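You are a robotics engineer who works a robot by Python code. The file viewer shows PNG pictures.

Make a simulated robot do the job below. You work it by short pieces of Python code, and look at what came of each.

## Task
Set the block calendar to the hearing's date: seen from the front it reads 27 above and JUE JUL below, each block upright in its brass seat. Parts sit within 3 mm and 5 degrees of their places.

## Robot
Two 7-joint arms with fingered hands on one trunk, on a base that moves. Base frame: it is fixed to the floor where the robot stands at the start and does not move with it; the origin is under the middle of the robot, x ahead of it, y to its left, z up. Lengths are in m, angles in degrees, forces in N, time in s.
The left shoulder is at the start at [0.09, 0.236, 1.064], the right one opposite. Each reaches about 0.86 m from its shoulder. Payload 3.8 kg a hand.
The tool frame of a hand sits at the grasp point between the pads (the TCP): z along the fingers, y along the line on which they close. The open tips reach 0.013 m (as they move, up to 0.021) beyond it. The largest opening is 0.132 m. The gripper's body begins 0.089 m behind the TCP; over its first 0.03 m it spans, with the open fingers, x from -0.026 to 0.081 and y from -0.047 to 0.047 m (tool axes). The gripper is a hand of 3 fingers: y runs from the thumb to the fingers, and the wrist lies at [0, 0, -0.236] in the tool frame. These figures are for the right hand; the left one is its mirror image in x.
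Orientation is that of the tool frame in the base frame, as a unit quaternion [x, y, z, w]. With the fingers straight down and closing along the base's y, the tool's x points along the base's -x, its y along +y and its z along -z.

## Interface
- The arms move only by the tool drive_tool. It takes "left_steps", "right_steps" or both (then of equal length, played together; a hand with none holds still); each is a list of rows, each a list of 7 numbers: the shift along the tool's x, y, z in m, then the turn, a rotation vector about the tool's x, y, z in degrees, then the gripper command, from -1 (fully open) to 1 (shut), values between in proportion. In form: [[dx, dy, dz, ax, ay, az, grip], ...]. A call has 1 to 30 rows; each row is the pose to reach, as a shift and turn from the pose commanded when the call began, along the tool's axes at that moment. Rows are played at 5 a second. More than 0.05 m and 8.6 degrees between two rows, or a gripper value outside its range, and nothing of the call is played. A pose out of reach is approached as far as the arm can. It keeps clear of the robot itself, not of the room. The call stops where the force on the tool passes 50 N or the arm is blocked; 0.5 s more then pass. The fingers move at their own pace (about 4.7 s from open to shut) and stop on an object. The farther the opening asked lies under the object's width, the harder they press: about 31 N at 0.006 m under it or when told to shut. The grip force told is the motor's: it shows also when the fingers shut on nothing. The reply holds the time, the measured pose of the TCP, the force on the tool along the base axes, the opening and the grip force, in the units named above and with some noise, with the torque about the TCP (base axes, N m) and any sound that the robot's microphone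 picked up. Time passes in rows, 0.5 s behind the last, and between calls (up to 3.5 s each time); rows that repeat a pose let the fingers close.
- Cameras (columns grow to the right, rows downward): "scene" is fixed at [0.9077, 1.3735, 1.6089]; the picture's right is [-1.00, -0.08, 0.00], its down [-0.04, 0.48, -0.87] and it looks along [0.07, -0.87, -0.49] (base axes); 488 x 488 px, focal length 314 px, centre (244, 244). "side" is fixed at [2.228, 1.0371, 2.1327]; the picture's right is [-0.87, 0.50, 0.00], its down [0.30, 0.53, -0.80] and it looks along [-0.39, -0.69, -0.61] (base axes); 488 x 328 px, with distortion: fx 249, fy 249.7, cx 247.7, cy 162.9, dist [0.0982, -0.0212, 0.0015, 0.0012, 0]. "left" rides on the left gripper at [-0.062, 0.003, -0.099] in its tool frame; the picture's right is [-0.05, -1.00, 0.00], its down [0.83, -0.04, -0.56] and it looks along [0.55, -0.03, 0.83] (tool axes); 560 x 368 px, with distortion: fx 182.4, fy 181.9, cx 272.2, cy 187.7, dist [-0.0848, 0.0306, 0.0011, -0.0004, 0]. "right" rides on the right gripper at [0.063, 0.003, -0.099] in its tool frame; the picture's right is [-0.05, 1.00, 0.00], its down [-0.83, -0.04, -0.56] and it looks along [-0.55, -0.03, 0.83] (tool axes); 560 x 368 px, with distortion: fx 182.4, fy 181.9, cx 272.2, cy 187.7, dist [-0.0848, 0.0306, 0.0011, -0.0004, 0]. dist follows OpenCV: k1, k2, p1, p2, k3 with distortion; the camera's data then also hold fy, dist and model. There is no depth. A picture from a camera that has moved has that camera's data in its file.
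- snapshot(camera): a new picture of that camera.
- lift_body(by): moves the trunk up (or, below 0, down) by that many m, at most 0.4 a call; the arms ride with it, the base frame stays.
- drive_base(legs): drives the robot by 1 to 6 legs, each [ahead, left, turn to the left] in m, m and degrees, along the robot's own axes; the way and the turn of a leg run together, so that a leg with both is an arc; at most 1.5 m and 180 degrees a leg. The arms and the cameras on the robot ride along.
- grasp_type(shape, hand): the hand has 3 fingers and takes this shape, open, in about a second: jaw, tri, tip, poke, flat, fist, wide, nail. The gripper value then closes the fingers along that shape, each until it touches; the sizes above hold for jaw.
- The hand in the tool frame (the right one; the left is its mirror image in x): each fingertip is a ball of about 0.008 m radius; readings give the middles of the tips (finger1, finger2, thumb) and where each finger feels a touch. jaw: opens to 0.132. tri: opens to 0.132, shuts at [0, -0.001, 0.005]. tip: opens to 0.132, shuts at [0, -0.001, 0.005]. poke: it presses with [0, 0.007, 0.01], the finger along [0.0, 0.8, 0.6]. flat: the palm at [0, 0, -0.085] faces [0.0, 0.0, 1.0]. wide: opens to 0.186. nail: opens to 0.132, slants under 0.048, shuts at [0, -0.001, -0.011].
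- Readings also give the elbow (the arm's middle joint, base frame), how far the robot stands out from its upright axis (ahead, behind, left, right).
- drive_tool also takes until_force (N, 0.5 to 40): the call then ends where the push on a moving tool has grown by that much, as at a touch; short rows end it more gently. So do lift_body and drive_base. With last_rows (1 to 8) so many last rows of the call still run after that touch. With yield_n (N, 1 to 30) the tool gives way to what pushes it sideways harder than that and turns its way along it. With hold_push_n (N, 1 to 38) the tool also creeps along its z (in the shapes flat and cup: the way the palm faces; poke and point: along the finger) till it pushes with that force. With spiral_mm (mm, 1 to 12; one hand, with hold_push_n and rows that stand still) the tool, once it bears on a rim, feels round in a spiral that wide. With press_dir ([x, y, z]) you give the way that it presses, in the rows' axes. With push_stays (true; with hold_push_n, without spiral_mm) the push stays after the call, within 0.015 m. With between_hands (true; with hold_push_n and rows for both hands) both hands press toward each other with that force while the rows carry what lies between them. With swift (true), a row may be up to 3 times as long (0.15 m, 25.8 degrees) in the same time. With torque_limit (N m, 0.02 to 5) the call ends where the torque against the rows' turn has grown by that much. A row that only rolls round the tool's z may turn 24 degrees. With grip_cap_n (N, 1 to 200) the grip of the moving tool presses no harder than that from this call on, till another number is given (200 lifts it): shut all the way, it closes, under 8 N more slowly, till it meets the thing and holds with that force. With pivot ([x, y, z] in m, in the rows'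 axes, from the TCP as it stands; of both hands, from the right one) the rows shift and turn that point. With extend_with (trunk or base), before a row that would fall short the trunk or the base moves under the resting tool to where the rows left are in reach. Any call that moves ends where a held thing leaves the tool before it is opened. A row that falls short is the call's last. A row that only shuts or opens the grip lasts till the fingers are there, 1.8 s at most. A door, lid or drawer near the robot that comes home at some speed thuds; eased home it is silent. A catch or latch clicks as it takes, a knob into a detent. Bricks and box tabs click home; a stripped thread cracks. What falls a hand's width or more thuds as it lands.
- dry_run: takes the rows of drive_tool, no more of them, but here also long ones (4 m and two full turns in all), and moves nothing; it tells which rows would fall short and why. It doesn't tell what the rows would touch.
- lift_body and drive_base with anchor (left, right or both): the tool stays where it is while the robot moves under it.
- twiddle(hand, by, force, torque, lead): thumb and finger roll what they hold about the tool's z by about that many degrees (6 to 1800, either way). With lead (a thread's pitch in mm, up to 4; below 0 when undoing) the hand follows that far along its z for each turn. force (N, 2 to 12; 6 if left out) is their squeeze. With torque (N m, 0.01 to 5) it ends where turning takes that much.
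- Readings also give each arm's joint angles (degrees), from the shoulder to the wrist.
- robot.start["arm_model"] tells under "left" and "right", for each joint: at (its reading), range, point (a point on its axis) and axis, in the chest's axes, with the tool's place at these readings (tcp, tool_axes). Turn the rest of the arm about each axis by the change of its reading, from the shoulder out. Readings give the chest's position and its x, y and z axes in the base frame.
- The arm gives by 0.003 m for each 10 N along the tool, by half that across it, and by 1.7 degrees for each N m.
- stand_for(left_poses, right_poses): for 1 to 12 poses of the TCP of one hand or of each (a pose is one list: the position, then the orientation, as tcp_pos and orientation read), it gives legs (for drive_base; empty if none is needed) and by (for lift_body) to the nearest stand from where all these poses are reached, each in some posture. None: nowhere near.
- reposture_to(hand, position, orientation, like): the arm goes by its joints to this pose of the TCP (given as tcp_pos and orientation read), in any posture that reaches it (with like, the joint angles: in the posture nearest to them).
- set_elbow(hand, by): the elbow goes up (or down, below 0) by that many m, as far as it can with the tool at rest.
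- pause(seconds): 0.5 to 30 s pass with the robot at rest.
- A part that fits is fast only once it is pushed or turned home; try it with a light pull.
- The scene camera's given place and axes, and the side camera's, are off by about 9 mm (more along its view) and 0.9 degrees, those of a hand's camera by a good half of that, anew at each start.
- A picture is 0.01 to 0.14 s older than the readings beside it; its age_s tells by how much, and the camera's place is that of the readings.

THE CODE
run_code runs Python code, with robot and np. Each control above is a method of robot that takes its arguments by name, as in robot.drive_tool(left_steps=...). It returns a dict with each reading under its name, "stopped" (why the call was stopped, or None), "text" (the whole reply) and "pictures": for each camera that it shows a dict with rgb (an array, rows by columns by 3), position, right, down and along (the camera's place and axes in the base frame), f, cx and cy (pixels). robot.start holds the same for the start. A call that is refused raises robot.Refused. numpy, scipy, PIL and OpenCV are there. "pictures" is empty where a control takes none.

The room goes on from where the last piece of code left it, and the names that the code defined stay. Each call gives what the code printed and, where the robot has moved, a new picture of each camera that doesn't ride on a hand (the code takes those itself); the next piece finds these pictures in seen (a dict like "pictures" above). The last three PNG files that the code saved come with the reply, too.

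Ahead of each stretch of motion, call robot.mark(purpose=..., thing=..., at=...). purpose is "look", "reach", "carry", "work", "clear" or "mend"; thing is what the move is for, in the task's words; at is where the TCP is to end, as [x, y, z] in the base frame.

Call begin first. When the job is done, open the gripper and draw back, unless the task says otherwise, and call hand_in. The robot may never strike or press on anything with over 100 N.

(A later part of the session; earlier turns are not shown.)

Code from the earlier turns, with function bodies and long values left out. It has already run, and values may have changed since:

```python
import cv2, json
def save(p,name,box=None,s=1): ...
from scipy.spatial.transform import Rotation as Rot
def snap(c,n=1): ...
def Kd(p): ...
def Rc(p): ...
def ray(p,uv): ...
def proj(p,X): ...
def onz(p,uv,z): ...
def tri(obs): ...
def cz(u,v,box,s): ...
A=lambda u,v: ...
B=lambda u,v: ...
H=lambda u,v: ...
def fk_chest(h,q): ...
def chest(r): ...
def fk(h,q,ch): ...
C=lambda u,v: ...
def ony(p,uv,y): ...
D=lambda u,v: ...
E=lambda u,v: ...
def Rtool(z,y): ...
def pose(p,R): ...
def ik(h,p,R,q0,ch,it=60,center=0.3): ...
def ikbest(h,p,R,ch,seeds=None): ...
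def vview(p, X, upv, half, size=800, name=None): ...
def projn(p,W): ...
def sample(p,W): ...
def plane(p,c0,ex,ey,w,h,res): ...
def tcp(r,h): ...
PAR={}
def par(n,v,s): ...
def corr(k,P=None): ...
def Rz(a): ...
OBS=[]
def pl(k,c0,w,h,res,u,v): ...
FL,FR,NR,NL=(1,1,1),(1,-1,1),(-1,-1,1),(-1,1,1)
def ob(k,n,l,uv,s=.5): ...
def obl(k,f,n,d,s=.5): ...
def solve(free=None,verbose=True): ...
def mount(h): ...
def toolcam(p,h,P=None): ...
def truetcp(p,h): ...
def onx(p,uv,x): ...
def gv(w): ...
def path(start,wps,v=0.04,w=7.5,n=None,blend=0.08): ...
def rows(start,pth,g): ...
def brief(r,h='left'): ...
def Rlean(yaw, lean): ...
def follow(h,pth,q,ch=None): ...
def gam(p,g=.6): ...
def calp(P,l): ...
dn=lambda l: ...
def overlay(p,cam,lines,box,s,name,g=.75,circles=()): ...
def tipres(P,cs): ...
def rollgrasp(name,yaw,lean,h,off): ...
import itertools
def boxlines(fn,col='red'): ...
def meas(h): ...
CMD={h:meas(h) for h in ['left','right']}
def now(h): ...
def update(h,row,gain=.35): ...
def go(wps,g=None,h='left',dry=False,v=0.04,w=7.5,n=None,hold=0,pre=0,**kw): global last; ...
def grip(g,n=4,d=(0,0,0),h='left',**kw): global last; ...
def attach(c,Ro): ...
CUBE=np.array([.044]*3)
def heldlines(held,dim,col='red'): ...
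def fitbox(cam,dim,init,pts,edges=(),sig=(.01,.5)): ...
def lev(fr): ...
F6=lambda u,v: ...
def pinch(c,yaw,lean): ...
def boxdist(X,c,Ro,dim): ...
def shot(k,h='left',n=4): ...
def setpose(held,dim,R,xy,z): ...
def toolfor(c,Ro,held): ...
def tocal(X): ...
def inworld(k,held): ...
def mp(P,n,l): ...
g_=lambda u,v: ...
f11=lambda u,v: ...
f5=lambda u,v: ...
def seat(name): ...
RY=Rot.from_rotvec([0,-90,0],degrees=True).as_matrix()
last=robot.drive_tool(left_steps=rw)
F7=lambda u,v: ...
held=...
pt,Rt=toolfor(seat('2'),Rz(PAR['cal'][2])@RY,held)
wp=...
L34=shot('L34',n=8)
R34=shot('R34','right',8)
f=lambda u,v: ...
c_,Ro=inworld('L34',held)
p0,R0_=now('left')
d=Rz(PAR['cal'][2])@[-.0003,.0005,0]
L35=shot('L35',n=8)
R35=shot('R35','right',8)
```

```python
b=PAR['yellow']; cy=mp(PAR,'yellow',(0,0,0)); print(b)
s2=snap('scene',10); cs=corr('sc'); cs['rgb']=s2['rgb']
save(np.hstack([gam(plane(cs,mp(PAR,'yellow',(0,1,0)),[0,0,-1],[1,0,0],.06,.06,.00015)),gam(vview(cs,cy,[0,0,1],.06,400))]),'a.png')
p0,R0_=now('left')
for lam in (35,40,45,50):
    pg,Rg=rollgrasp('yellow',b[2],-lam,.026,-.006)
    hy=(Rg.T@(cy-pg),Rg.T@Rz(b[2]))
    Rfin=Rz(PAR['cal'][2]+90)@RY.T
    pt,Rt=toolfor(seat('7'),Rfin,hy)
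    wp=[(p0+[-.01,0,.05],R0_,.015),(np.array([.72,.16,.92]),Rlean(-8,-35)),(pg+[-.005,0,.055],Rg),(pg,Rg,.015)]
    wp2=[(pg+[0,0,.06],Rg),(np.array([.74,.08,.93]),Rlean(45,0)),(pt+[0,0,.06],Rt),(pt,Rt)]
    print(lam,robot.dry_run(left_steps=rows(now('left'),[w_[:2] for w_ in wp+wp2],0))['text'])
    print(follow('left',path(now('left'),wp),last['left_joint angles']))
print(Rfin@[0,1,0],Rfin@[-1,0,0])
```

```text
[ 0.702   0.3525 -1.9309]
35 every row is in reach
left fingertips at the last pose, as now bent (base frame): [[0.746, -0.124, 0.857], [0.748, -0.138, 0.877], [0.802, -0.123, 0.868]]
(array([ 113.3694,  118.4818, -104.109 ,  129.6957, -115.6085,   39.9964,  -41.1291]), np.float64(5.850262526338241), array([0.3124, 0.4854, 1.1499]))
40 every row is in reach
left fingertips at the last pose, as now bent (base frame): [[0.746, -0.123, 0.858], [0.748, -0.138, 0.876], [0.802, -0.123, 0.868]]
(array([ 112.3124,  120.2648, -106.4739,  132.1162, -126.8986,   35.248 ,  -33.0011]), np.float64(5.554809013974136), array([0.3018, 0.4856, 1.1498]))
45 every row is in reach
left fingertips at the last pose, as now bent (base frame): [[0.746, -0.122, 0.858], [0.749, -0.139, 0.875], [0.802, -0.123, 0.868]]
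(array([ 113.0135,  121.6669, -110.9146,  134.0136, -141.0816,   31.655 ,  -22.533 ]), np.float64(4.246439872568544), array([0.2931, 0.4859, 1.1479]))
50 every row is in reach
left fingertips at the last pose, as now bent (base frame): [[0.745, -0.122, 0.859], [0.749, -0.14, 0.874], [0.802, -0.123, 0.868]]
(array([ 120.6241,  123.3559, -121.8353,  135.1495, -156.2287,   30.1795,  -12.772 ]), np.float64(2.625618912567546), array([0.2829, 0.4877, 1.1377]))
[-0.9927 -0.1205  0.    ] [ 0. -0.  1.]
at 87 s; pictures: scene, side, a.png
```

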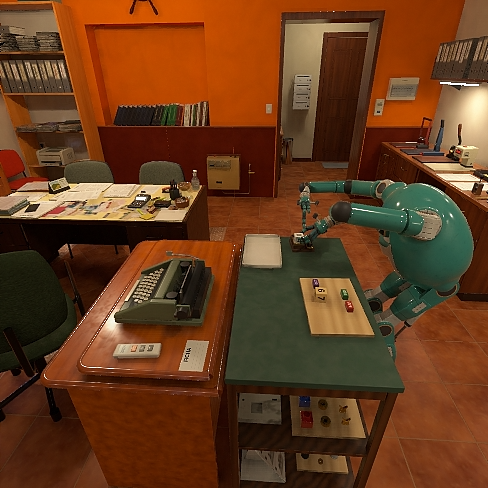

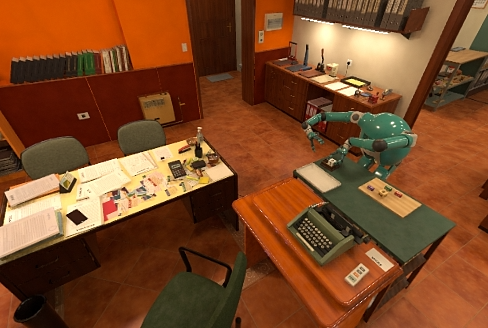

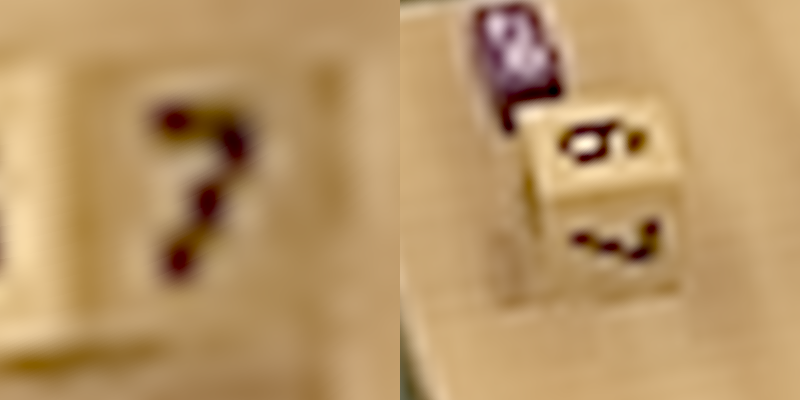

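```python
lam=42
pg,Rg=rollgrasp('yellow',b[2],-lam,.025,-.006)
robot.mark(purpose="clear",thing="2 block",at=list(map(float,p0+[-.008,0,.05])))
grip(gv(.058),1)
L36=shot('L36',n=4); R36=shot('R36','right',4)
p0,R0_=now('left')
wp=[(p0+[-.008,0,.058],R0_,.014),(np.array([.745,.16,.93]),Rlean(-5,-32)),(pg+[0,-.005,.07],Rg),(pg+[0,0,.05],Rg,.015)]
pth=go(wp,dry=True)
ft=np.array([[-.012,.038,.005],[.012,.038,.005],[0,-.038,.004]])
print('clear white',min(boxdist(p+ft@R.T,seat('2'),Rz(7),CUBE).min()-.009 for p,R in pth),'yellow',min(boxdist(p+ft@R.T,cy,Rz(b[2]),CUBE).min()-.009 for p,R in pth))
robot.mark(purpose="reach",thing="7 block",at=list(map(float,pg)))
go(wp)
L37=shot('L37'); R37=shot('R37','right',6)
overlay(L37,corr('L37'),boxlines(lambda l:mp(PAR,'yellow',l)),(170,130,380,290),5,'a.png'); save(gam(R37,.6),'b.png',(255,68,375,188),9)
```

```text
stopped None t 88.0
  tcp_pos [0.7612, -0.0794, 0.8701]
  wrist_force [-0.7, -0.3, -0.3]
  grip_width 0.0569
  grip_force 0.1
  fingertips [[-0.0121, 0.0374, 0.0056], [0.012, 0.0362, 0.0043], [-0.0003, -0.0376, 0.0035]]
  joint angles [125.5, 30.6, -99.5, 114.4, -140.7, 97.5, 34.1]
  elbow [0.6227, 0.1607, 1.1178]
 * left_mean force: [0.01, -0.22, 0.57]
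 * right_mean force: [-0.02, -0.14, 0.07]
 * left joints allow a turn about the tool's z of: [240.0, -160.0]
  meas-cmd mm [ 1.7  0.8 -0. ] deg [0.1  0.03 0.02]
18 every row is in reach
left fingertips at the last pose, as now bent (base frame): [[0.706, 0.389, 0.895], [0.688, 0.389, 0.879], [0.694, 0.315, 0.887]]
(array([ 117.442 ,  125.0131, -102.1548,  133.8244, -116.3981,   39.9159,  -41.7935]), np.float64(8.26965061104167), array([0.2764, 0.4846, 1.1491]))
clear white 0.006555007219874407 yellow 0.01890639101031883
stopped None t 92.1
  tcp_pos [0.693, 0.3547, 0.891]
  wrist_force [0.7, -0.2, -0.7]
  grip_width 0.0574
  grip_force 0.0
  fingertips [[-0.0121, 0.0374, 0.0056], [0.012, 0.0362, 0.0043], [-0.0003, -0.0376, 0.0035]]
  joint angles [118.2, 124.9, -103.3, 133.7, -117.3, 39.4, -41.4]
  elbow [0.2753, 0.4837, 1.1459]
 * left joints allow a turn about the tool's z of: [130.0, -220.0]
  meas-cmd mm [ 1.2  0.4 -1.2] deg [-0.13 -0.36 -0.07]
at 92 s; pictures: scene, side, a.png, b.png
```

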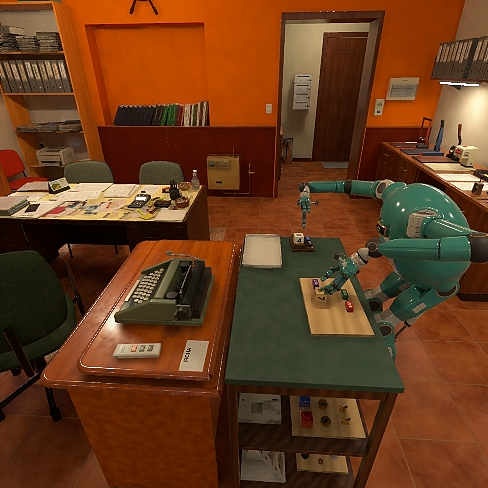

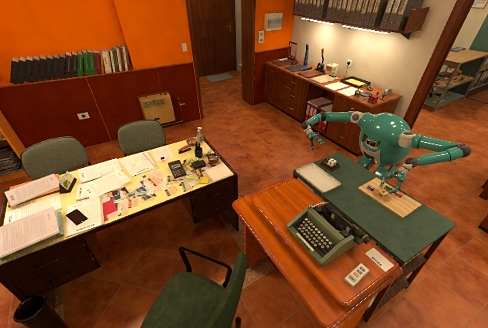

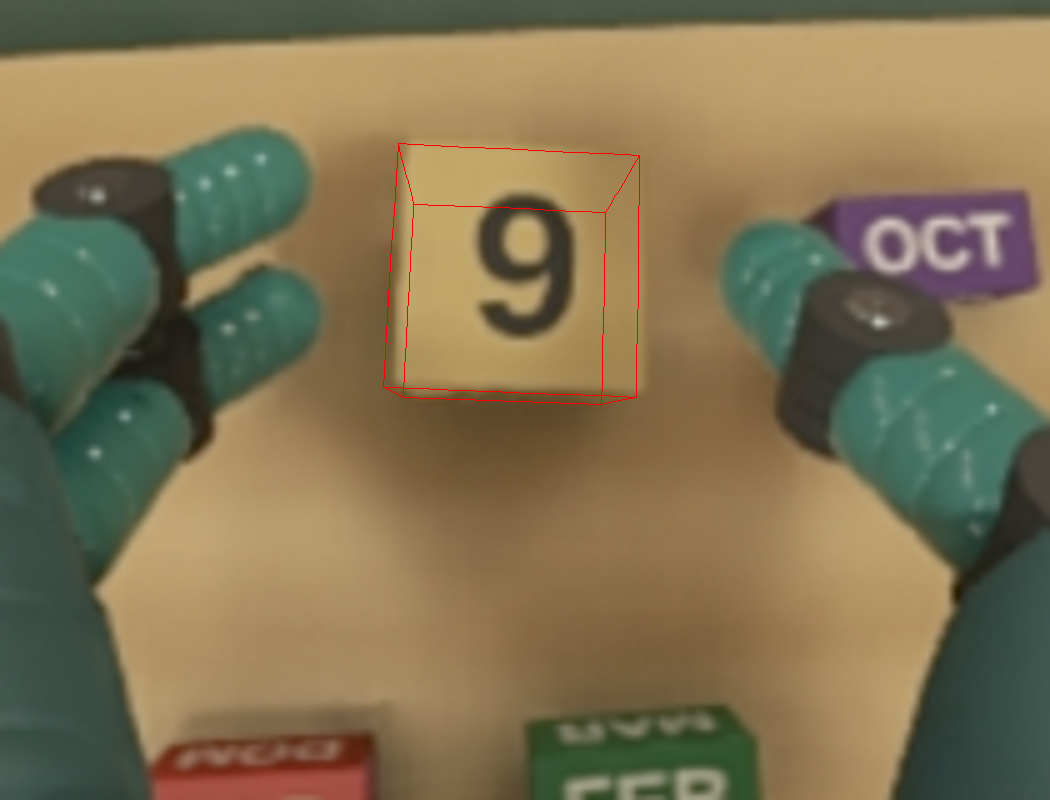

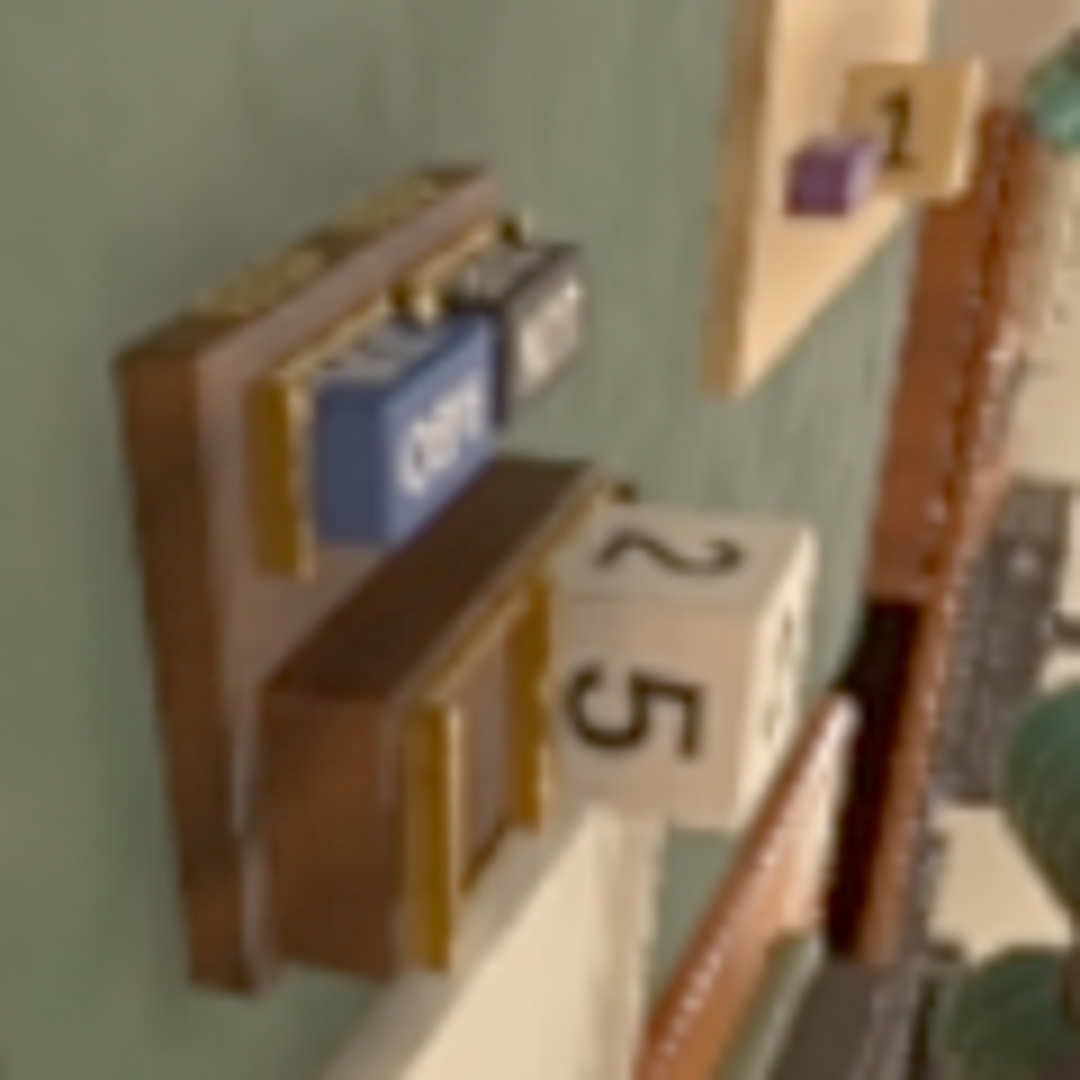

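```python
CMD['left']=meas('left'); off=np.array([.0008,-.0016,0])
go([(pg+off,Rg,.014)])
L38=shot('L38'); p,R=L38['tcp']; tb=(p+np.array(last['left_fingertips'])@R.T-cy-off)@Rz(b[2]); print('tips in cube',tb)
assert np.abs(tb[:,[0,2]]).max()<.018
dy=(tb[:2,1].mean()+tb[2,1])/2
grip(gv(.032),3,-Rg[:,1]*dy,grip_cap_n=12)
L39=shot('L39'); p,R=meas('left'); held=(R.T@(cy+off-p),R.T@Rz(b[2])); print(held[0])
overlay(L39,toolcam(L39,'left'),heldlines(held,CUBE),(180,110,360,250),6,'a.png'); save(L39,'b.png',(180,110,360,250),6)
```

```text
stopped None t 93.4
  tcp_pos [0.6939, 0.3514, 0.8399]
  wrist_force [0.3, -0.5, -0.5]
  grip_width 0.0574
  grip_force 0.1
  fingertips [[-0.0121, 0.0374, 0.0056], [0.012, 0.0362, 0.0043], [-0.0003, -0.0376, 0.0035]]
  joint angles [114.3, 120.5, -110.0, 133.1, -132.9, 34.1, -28.5]
  elbow [0.3033, 0.4872, 1.1492]
 * left joints allow a turn about the tool's z of: [150.0, -210.0]
  meas-cmd mm [-0.2 -0.9 -1.3] deg [-0.1   0.08  0.05]
tips in cube [[ 0.0035  0.037   0.0088]
 [-0.0153  0.0357 -0.0063]
 [-0.0066 -0.038   0.0026]]
stopped None t 94.6
  tcp_pos [0.6938, 0.3516, 0.8398]
  wrist_force [0.2, -0.8, 0.4]
  grip_width 0.04
  grip_force 12.0
  fingertips [[-0.0112, 0.0277, 0.0049], [0.012, 0.0275, 0.005], [0.0006, -0.0274, 0.0037]]
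  joint angles [114.3, 120.5, -110.0, 133.1, -132.8, 34.2, -28.5]
  elbow [0.3033, 0.4872, 1.1492]
 * left_mean force: [0.3, -0.31, 0.03]
 * left_touch: [[-0.0122, 0.0227, 0.0057], [0.0107, 0.0224, 0.0053], [-0.0006, -0.0217, 0.0042]]
 * right_mean force: [0.31, 0.19, 0.04]
 * left joints allow a turn about the tool's z of: [150.0, -210.0]
  meas-cmd mm [-0.4 -1.2 -1.1] deg [-0.08  0.14  0.03]
[-0.0038  0.0002  0.0098]
at 95 s; pictures: scene, side, a.png, b.png
```

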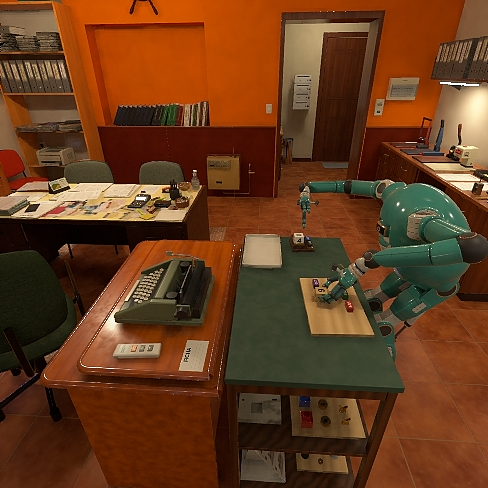

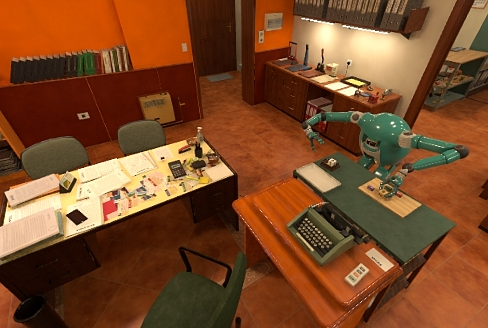

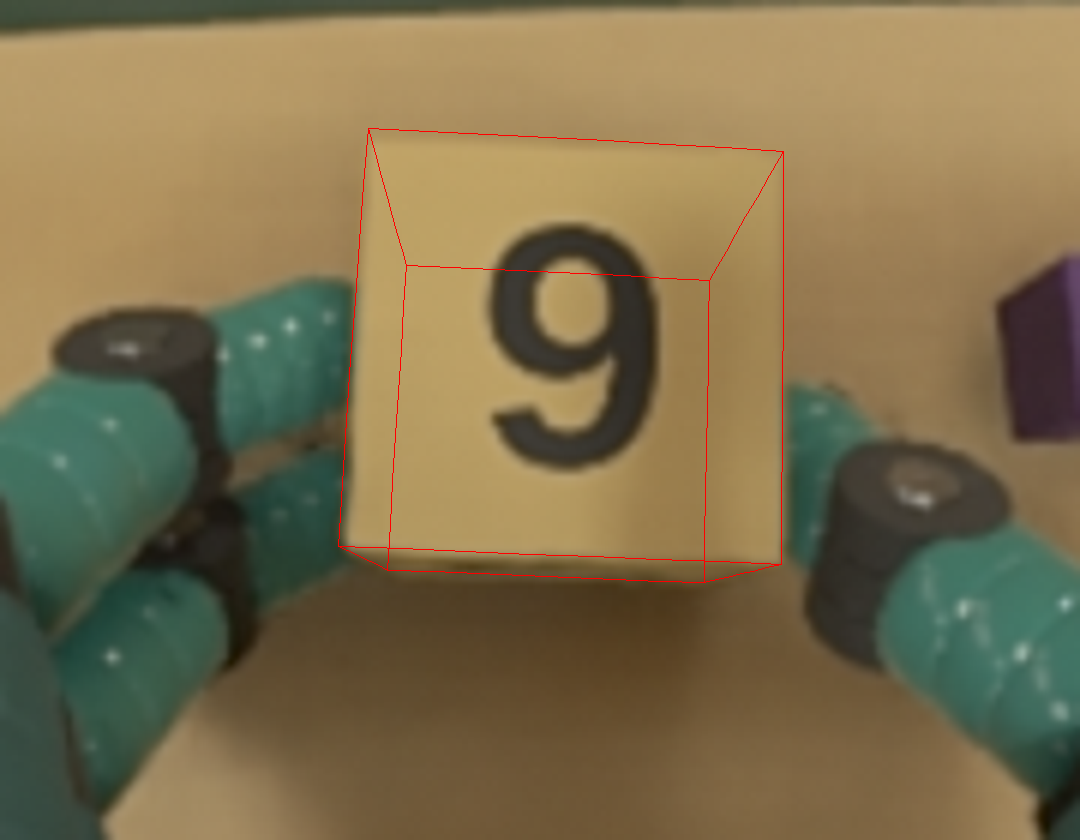

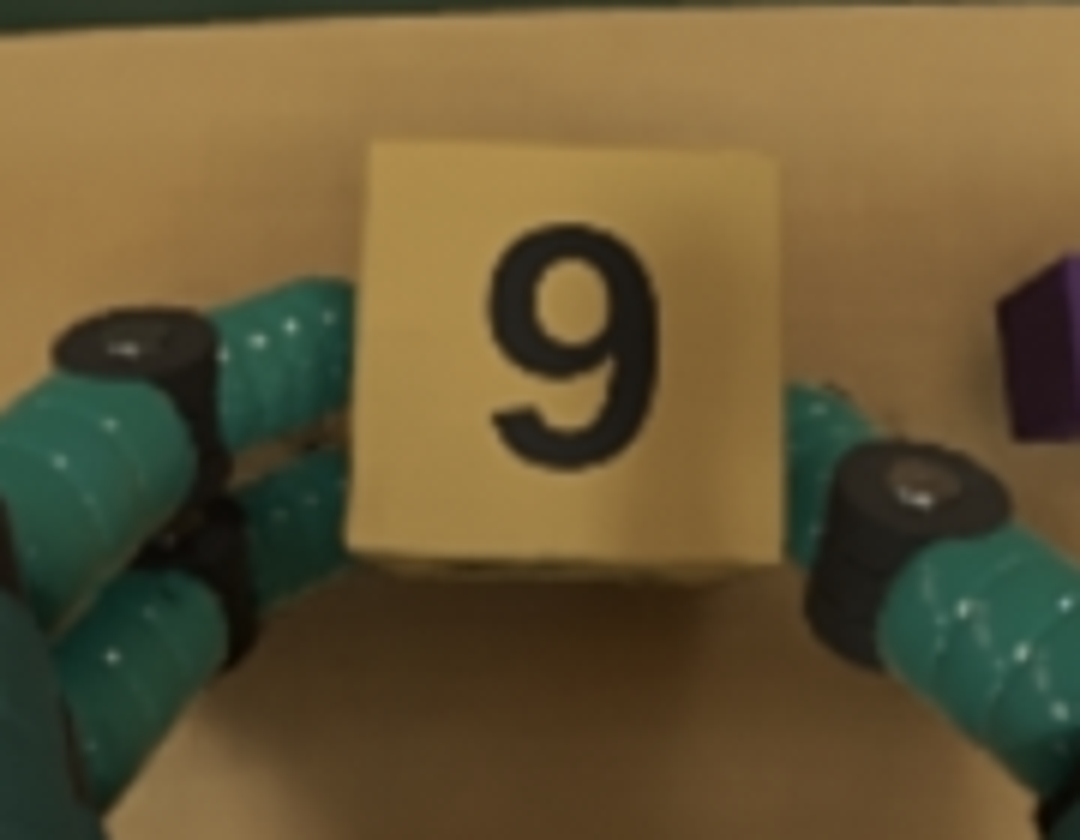

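```python
held=fitbox(toolcam(L39,'left'),CUBE,held,[(FL,F7(371,137)),(FR,F7(778,155)),(NL,F7(345,550)),(NR,F7(785,563)),(dn(NL),F7(393,577))],sig=(.001,.015))
print(held)
pt,Rt=toolfor(seat('7'),Rfin,held); print(pt,Rt)
p0,R0_=now('left')
wp=[(p0+[.004,0,.05],Rlean(b[2]+3,-36),.02),(np.array([.735,.08,.935]),Rlean(45,3)),(pt+[0,0,.07],Rt),(pt+[0,0,.02],Rt,.014)]
pth=go(wp,dry=True)
G=np.array(list(itertools.product(np.linspace(-1,1,7),repeat=3)))
print([round(boxdist(p+(held[0]+(G*CUBE/2)@held[1].T)@R.T,seat('2'),Rz(7),CUBE).min(),3) for p,R in pth])
```

```text
res [-0.2  0.   0.4 -0.  -0.   0.  -0.1 -0.  -0.1 -0.1  0.4 -0.1  0.2 -0.2  0.3 -0.3]
(array([-0.0029, -0.0001,  0.0104]), array([[-0.7375,  0.0086, -0.6753],
       [ 0.0113,  0.9999,  0.0003],
       [ 0.6753, -0.0074, -0.7375]]))
[ 0.7732 -0.125   0.8704] [[ 0.0729 -0.9927  0.0962]
 [-0.6714 -0.1202 -0.7313]
 [ 0.7375 -0.0113 -0.6753]]
25 every row is in reach
left fingertips at the last pose, as now bent (base frame): [[0.745, -0.124, 0.878], [0.747, -0.14, 0.896], [0.801, -0.125, 0.888]]
(array([112.6167,  54.299 , -81.7445,  94.3311, -64.9449,  37.968 ,  59.8042]), np.float64(11.135231668780278), array([0.5981, 0.3023, 1.0888]))
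[np.float64(0.388), np.float64(0.387), np.float64(0.379), np.float64(0.358), np.float64(0.324), np.float64(0.288), np.float64(0.252), np.float64(0.217), np.float64(0.182), np.float64(0.149), np.float64(0.119), np.float64(0.095), np.float64(0.076), np.float64(0.055), np.float64(0.034), np.float64(0.019), np.float64(0.017), np.float64(0.019), np.float64(0.023), np.float64(0.023), np.float64(0.017), np.float64(0.009), np.float64(0.008), np.float64(0.008), np.float64(0.008)]
at 95 s; pictures: scene, side
```

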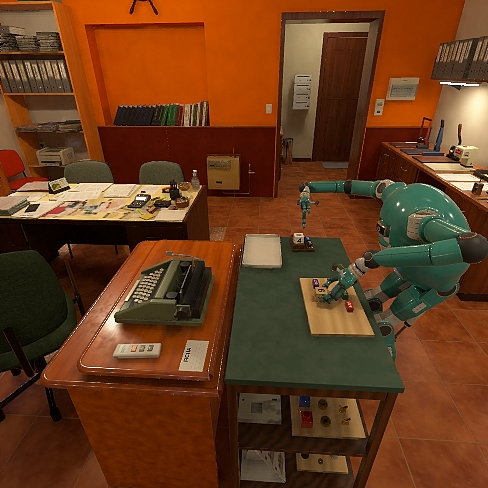

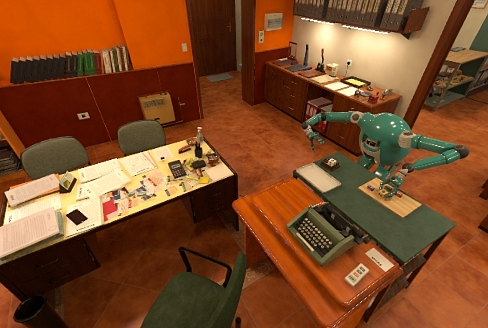

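```python
wp[1]=(np.array([.735,.08,.94]),Rlean(45,3)); wp[2]=(pt+[0,-.002,.076],Rt)
robot.mark(purpose="carry",thing="7 block",at=list(map(float,pt)))
go(wp)
L40=shot('L40',n=8); R40=shot('R40','right',8)
save(gam(L40,.6),'a.png',(130,10,370,220),5); save(gam(R40,.6),'b.png',(255,68,375,198),8)
```

```text
stopped None t 100.0
  tcp_pos [0.7731, -0.1244, 0.8905]
  wrist_force [0.2, 0.2, -0.7]
  grip_width 0.0402
  grip_force 12.0
  fingertips [[-0.0112, 0.0277, 0.0049], [0.012, 0.0275, 0.005], [0.0006, -0.0274, 0.0037]]
  joint angles [117.1, 54.5, -88.4, 94.2, -58.9, 34.5, 56.6]
  elbow [0.5955, 0.2957, 1.1108]
 * left_touch: [[-0.0123, 0.0219, 0.0051], [0.0113, 0.0216, 0.0044], [0.0, -0.0224, 0.0032]]
 * left joints allow a turn about the tool's z of: [230.0, -190.0]
  meas-cmd mm [-0.1  0.6 -0. ] deg [0.16 0.22 0.1 ]
at 100 s; pictures: scene, side, a.png, b.png
```

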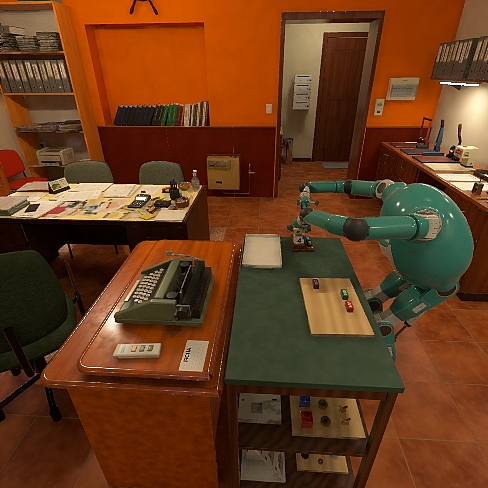

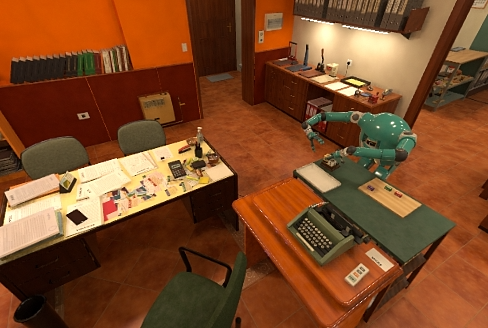

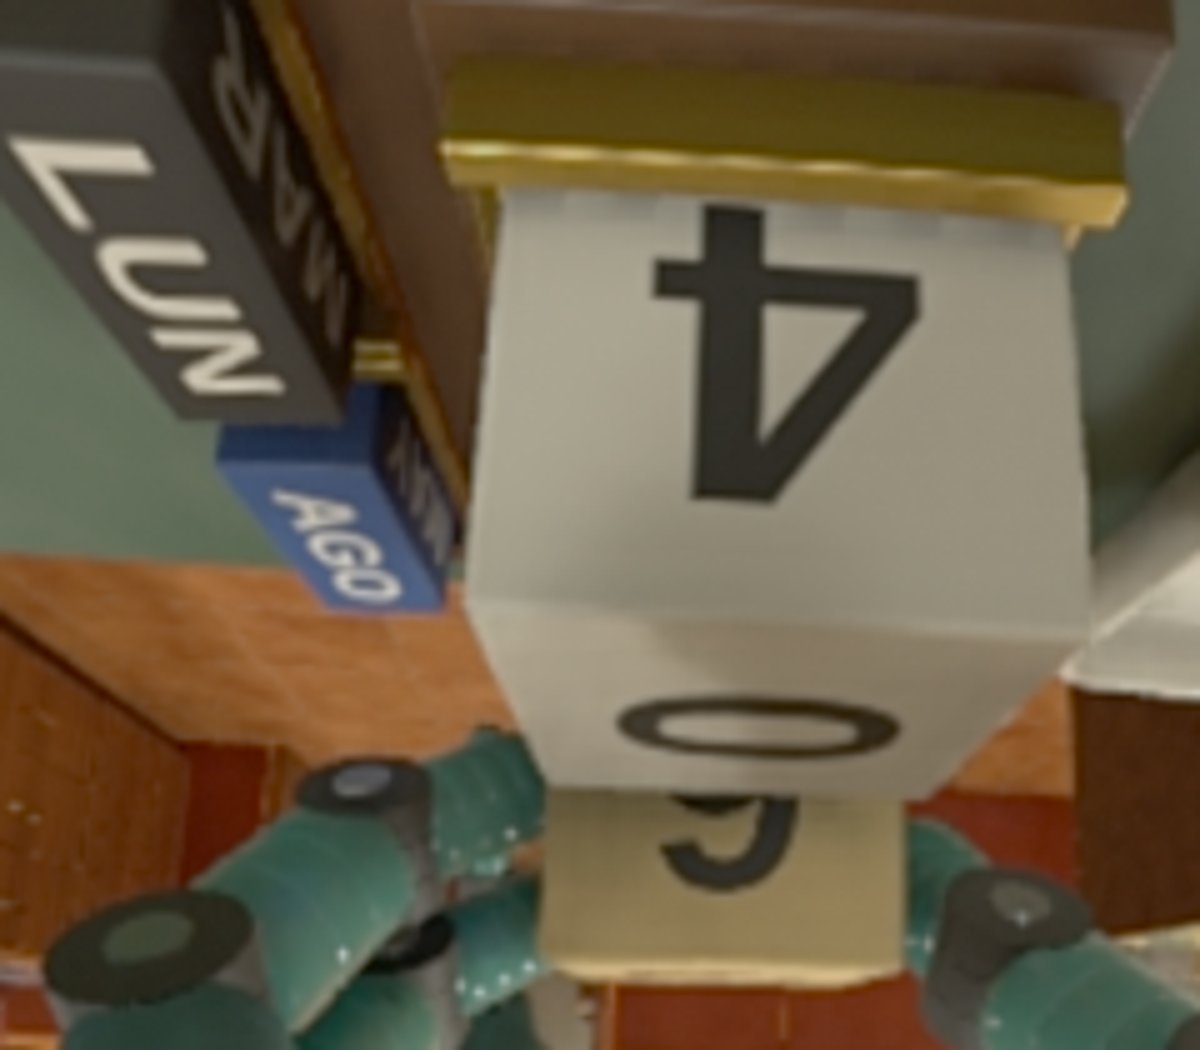

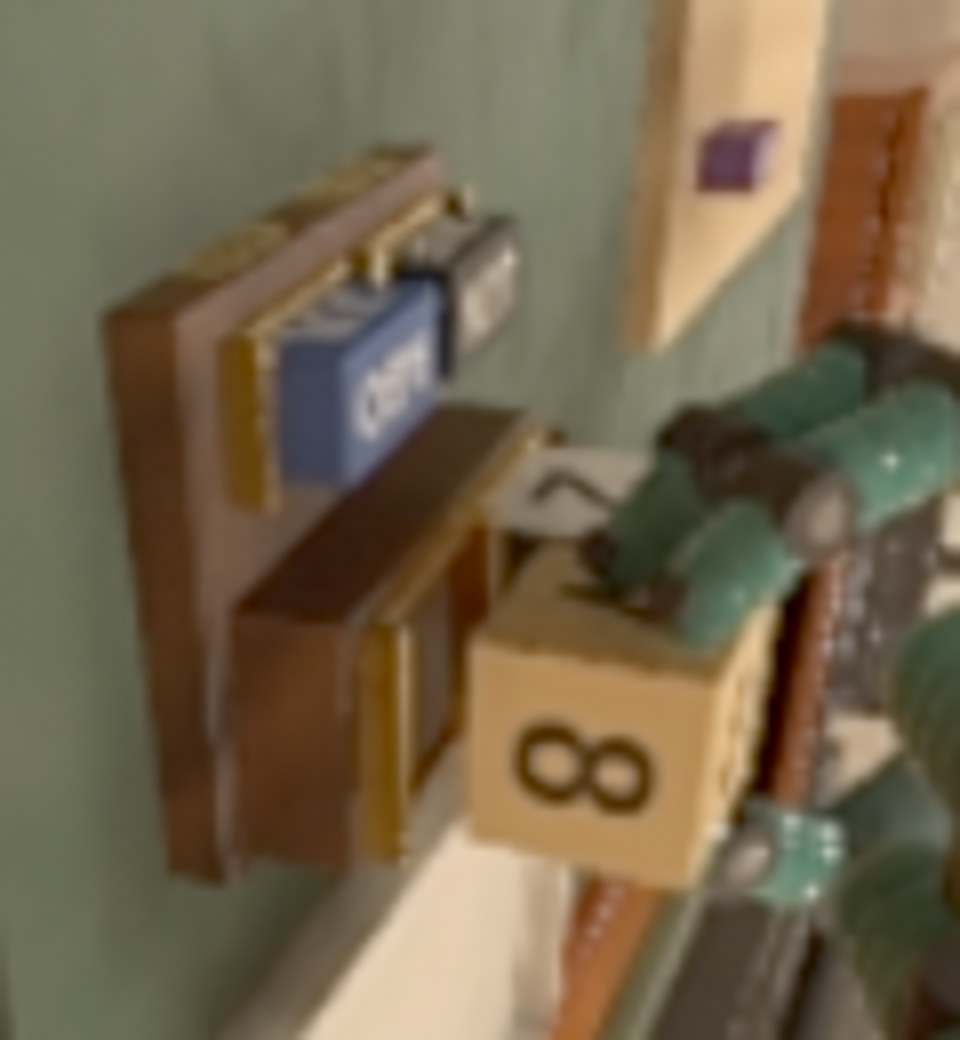

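```python
f=lambda u,v: np.array(cz(u,v,(130,10),5)); g8=lambda u,v: np.array(cz(u,v,(255,68),8))
par('hc40',[.06,-.026,.066,0,0,0],[.01]*3+[1,1,1.5]); par('hcW',[.0604,.026,.046,0,0,0],[.005]*3+[2,2,2])
obl('L40',f,'hcW',{NL:(464,597),FL:(1096,640),NR:(548,786),FR:(925,802)},.4)
obl('R34',g_,'hcW',{NR:(752,617),NL:(808,522),FR:(732,828)},.6)
obl('L40',f,'chr',{NL:(446,166),FL:(1122,209)},.6)
obl('L40',f,'hb30',{FL:(158,62),FR:(339,423),NR:(179,420)},.4)
obl('L40',f,'hb20',{NL:(217,461),FL:(369,461),FR:(444,613),NR:(326,611)},.4)
obl('L40',f,'hc40',{NL:(538,958),FL:(905,969),NR:(578,981),FR:(838,988)},.4)
obl('R34',g8,'hc40',{dn(NR):(467,637),NR:(712,680),FR:(690,896),dn(FR):(471,838),dn(NL):(540,546)},.5)
solve(verbose=False)
for k in ['cal','cald','hb20','hb30','hcW','hc40','im_L40','cube']: print(k,PAR[k])
c_,Ro=inworld('L40',held); print('cube in cal',tocal(c_),Rot.from_matrix(Rz(-PAR['cal'][2])@Ro@Rfin.T@Rz(PAR['cal'][2])).as_rotvec(degrees=True))
for k,n,l,uv,s in OBS[-25:]: print(k,n,l,(projn(corr(k),mp(PAR,n,l))-uv).round(2))
a_=cv2.cvtColor(R34['rgb'][90:185,255:295].astype(np.float32),cv2.COLOR_RGB2GRAY); b_=cv2.cvtColor(R40['rgb'][90:185,255:295].astype(np.float32),cv2.COLOR_RGB2GRAY)
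print(cv2.findTransformECC(a_,b_,np.eye(2,3,dtype=np.float32),cv2.MOTION_TRANSLATION))
```

```text
cal [ 0.7111 -0.1121  6.888 ]
cald [0.0503 0.0276 0.0525 0.0604]
hb20 [-0.0006 -0.0266  0.0118 -1.0894  0.5272 -0.2725]
hb30 [-0.0006  0.0255  0.0115 -0.8365 -0.0196 -0.1655]
hcW [ 0.061   0.0262  0.0468 -0.76   -0.6918 -0.2545]
hc40 [ 0.0598 -0.0241  0.0663  0.1111  0.0329 -0.0768]
im_L40 [-0.0006 -0.0003 -0.0005  0.0002 -0.0003  0.001 ]
cube [0.0438]
cube in cal [ 0.0598 -0.0248  0.0661] [0.17   0.2495 0.1259]
L40 hcW (-1, 1, 1) [0.09 0.25]
L40 hcW (1, 1, 1) [-0.08 -0.24]
L40 hcW (-1, -1, 1) [-0.09 -0.58]
L40 hcW (1, -1, 1) [0.07 0.28]
R34 hcW (-1, -1, 1) [ 0.69 -0.26]
R34 hcW (-1, 1, 1) [0.12 0.06]
R34 hcW (1, -1, 1) [0.42 0.43]
L40 chr (-1, 1, 1) [-0.58 -0.83]
L40 chr (1, 1, 1) [-0.22  0.02]
L40 hb30 (1, 1, 1) [-0.04 -0.11]
L40 hb30 (1, -1, 1) [1.36 0.44]
L40 hb30 (-1, -1, 1) [-0.25  0.13]
L40 hb20 (-1, 1, 1) [-0.83 -0.19]
L40 hb20 (1, 1, 1) [0.18 0.45]
L40 hb20 (1, -1, 1) [0.2  0.15]
L40 hb20 (-1, -1, 1) [ 0.25 -0.02]
L40 hc40 (-1, 1, 1) [ 0.14 -0.05]
L40 hc40 (1, 1, 1) [-0.09  0.12]
L40 hc40 (-1, -1, 1) [-0.24 -0.2 ]
L40 hc40 (1, -1, 1) [0.21 0.06]
R34 hc40 (-1, -1, -1) [0.02 0.51]
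R34 hc40 (-1, -1, 1) [1.02 0.1 ]
R34 hc40 (1, -1, 1) [-0.19 -0.69]
R34 hc40 (1, -1, -1) [-1.18  0.45]
R34 hc40 (-1, 1, -1) [ 0.2  -0.57]
(0.8633262464457135, array([[ 1.    ,  0.    , -0.0769],
       [ 0.    ,  1.    ,  1.7581]], dtype=float32))
at 100 s; pictures: none, as the robot has not moved
```

```python
p0,R0_=now('left'); d=Rz(PAR['cal'][2])@[.0006,-.0014,0]
go([(p0+d-[0,0,.006],R0_,.004),(p0+d-[0,0,.0228],R0_,.003)],until_force=4)
L41=shot('L41',n=8); R41=shot('R41','right',8)
print(L41['tcp'][0]-L40['tcp'][0])
save(gam(L41,.6),'a.png',(130,10,390,250),4.5); save(gam(R41,.6),'b.png',(255,68,375,198),8)
```

```text
stopped stopped in row 9 (left hand): the force on the tool changed by as much as was asked; the commanded pose now lies on the row's line, as far along as the tool got t 102.4
  tcp_pos [0.7727, -0.1268, 0.872]
  wrist_force [0.4, -0.5, 1.9]
  grip_width 0.0398
  grip_force 11.9
  fingertips [[-0.0112, 0.0277, 0.0049], [0.012, 0.0275, 0.005], [0.0006, -0.0274, 0.0037]]
  joint angles [115.3, 53.4, -88.9, 93.5, -59.8, 33.0, 55.9]
  elbow [0.5998, 0.2978, 1.0969]
 * left_touch: [[-0.0126, 0.0217, 0.0048], [0.0108, 0.0216, 0.0053], [0.0007, -0.0218, 0.0038]]
 * left joints allow a turn about the tool's z of: [230.0, -200.0]
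 * stopped in row 9 (left hand): the force on the tool changed by as much as was asked; the commanded pose now lies on the row's line, as far along as the tool got
  meas-cmd mm [-0.8 -0.5  3.4] deg [0.11 0.15 0.07]
[ 0.     -0.0022 -0.0194]
at 102 s; pictures: scene, side, a.png, b.png
```

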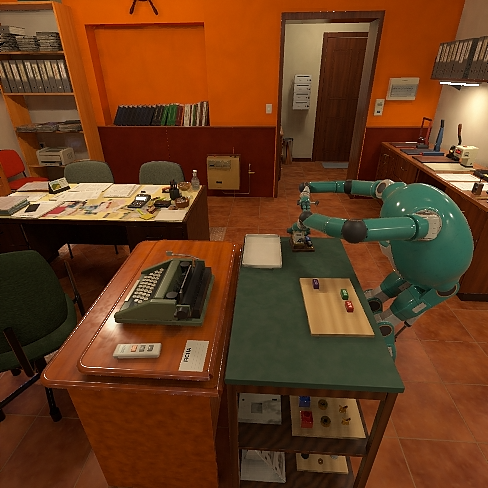

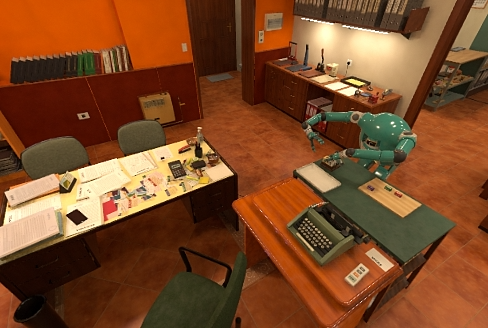

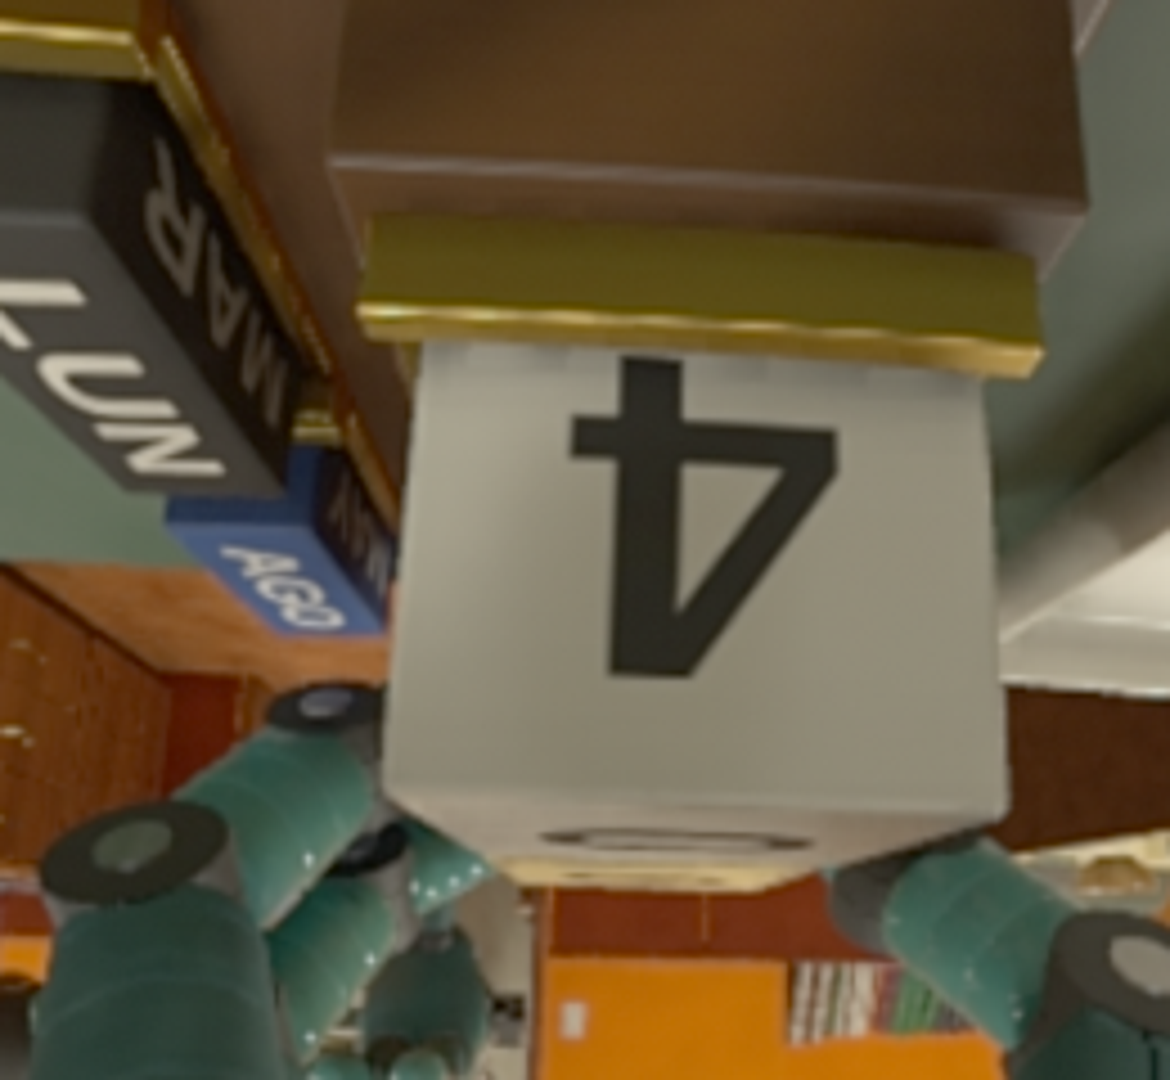

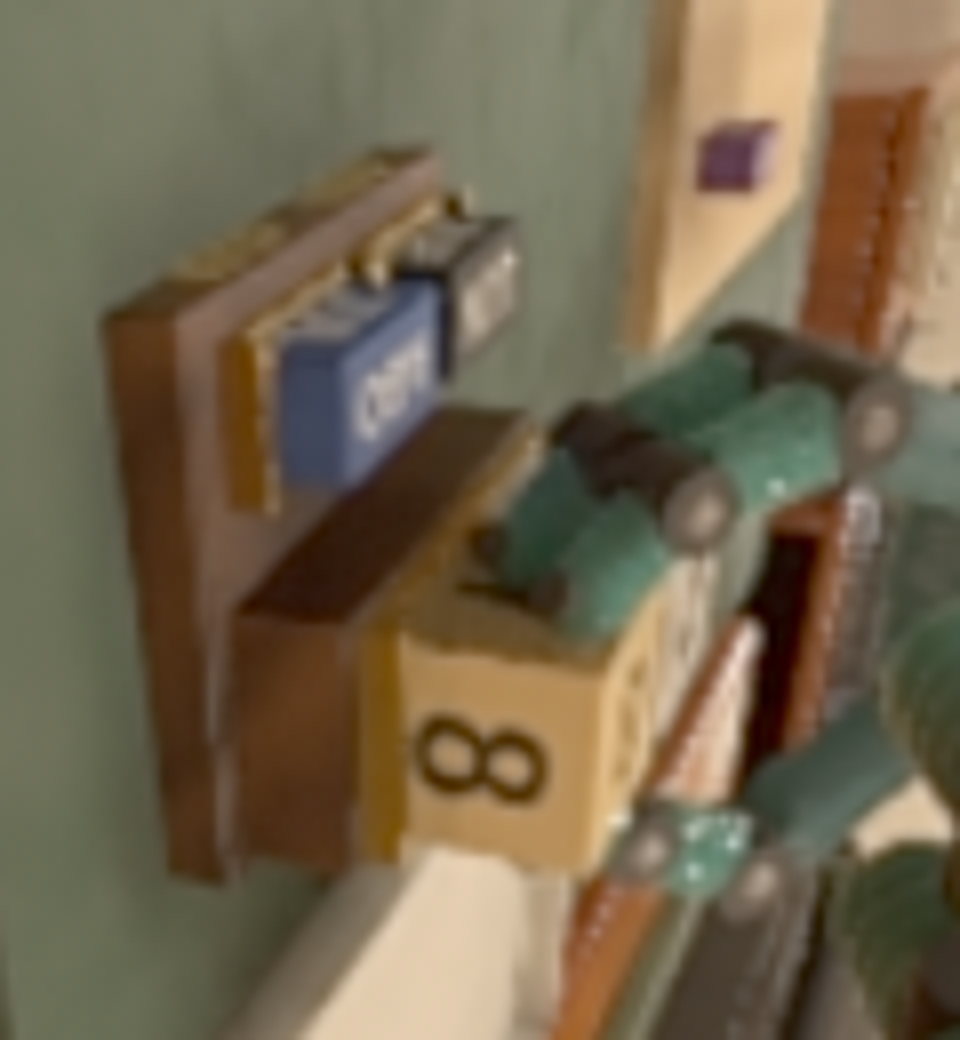

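```python
pe=np.array([.60,-.03,.945]); Re=Rlean(122,35)
robot.mark(purpose="clear",thing="7 block",at=list(map(float,pe)))
grip(gv(.062),1)
p0,R0_=now('left')
wp=[(p0+[0,0,.062],R0_,.016),(pe,Re)]
go(wp,dry=True)
go(wp,g=-1)
L42=shot('L42',n=8); R42=shot('R42','right',8)
c42=corr('L42'); save(gam(vview(c42,calp(PAR,[.025,0,.025]),[0,0,1],.09,900),.7),'a.png'); save(gam(R42,.6),'b.png',(255,68,375,188),9); save(L42,'c.png',None,2)
```

```text
stopped None t 103.6
  tcp_pos [0.7727, -0.1268, 0.8715]
  wrist_force [0.1, -0.2, -0.2]
  grip_width 0.0612
  grip_force 0.0
  fingertips [[-0.0123, 0.0375, 0.0051], [0.0116, 0.0391, 0.0046], [-0.0011, -0.0393, 0.0034]]
  joint angles [115.4, 53.3, -89.0, 93.4, -59.8, 33.1, 55.9]
  elbow [0.5998, 0.2978, 1.0969]
 * left_mean force: [0.05, -0.11, 0.75]
 * right_mean force: [-0.02, -0.1, -0.06]
 * left joints allow a turn about the tool's z of: [230.0, -200.0]
  meas-cmd mm [ 0.1 -0.1 -0.4] deg [ 0.09  0.04 -0.03]
11 every row is in reach
left fingertips at the last pose, as now bent (base frame): [[0.565, -0.044, 0.934], [0.574, -0.061, 0.948], [0.636, -0.011, 0.942]]
(array([139.8567,  75.93  , -94.6334, 143.8111, -97.6539,  47.2767, 138.0629]), np.float64(0.1889392083532755), array([0.5134, 0.3747, 1.2111]))
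stopped None t 106.3
  tcp_pos [0.6012, -0.0269, 0.9432]
  wrist_force [0.9, -0.8, -0.3]
  grip_width 0.1318
  grip_force 0.1
  fingertips [[-0.0115, 0.0738, 0.004], [0.0112, 0.0745, 0.0049], [0.0001, -0.0754, 0.004]]
  joint angles [150.8, 75.0, -108.3, 143.7, -98.6, 40.0, 139.0]
  elbow [0.4999, 0.365, 1.2424]
 * left joints allow a turn about the tool's z of: [310.0, -30.0]
  meas-cmd mm [ 1.2  2.5 -2. ] deg [-0.03 -0.15 -0.13]
at 106 s; pictures: scene, side, a.png, b.png, c.png
```

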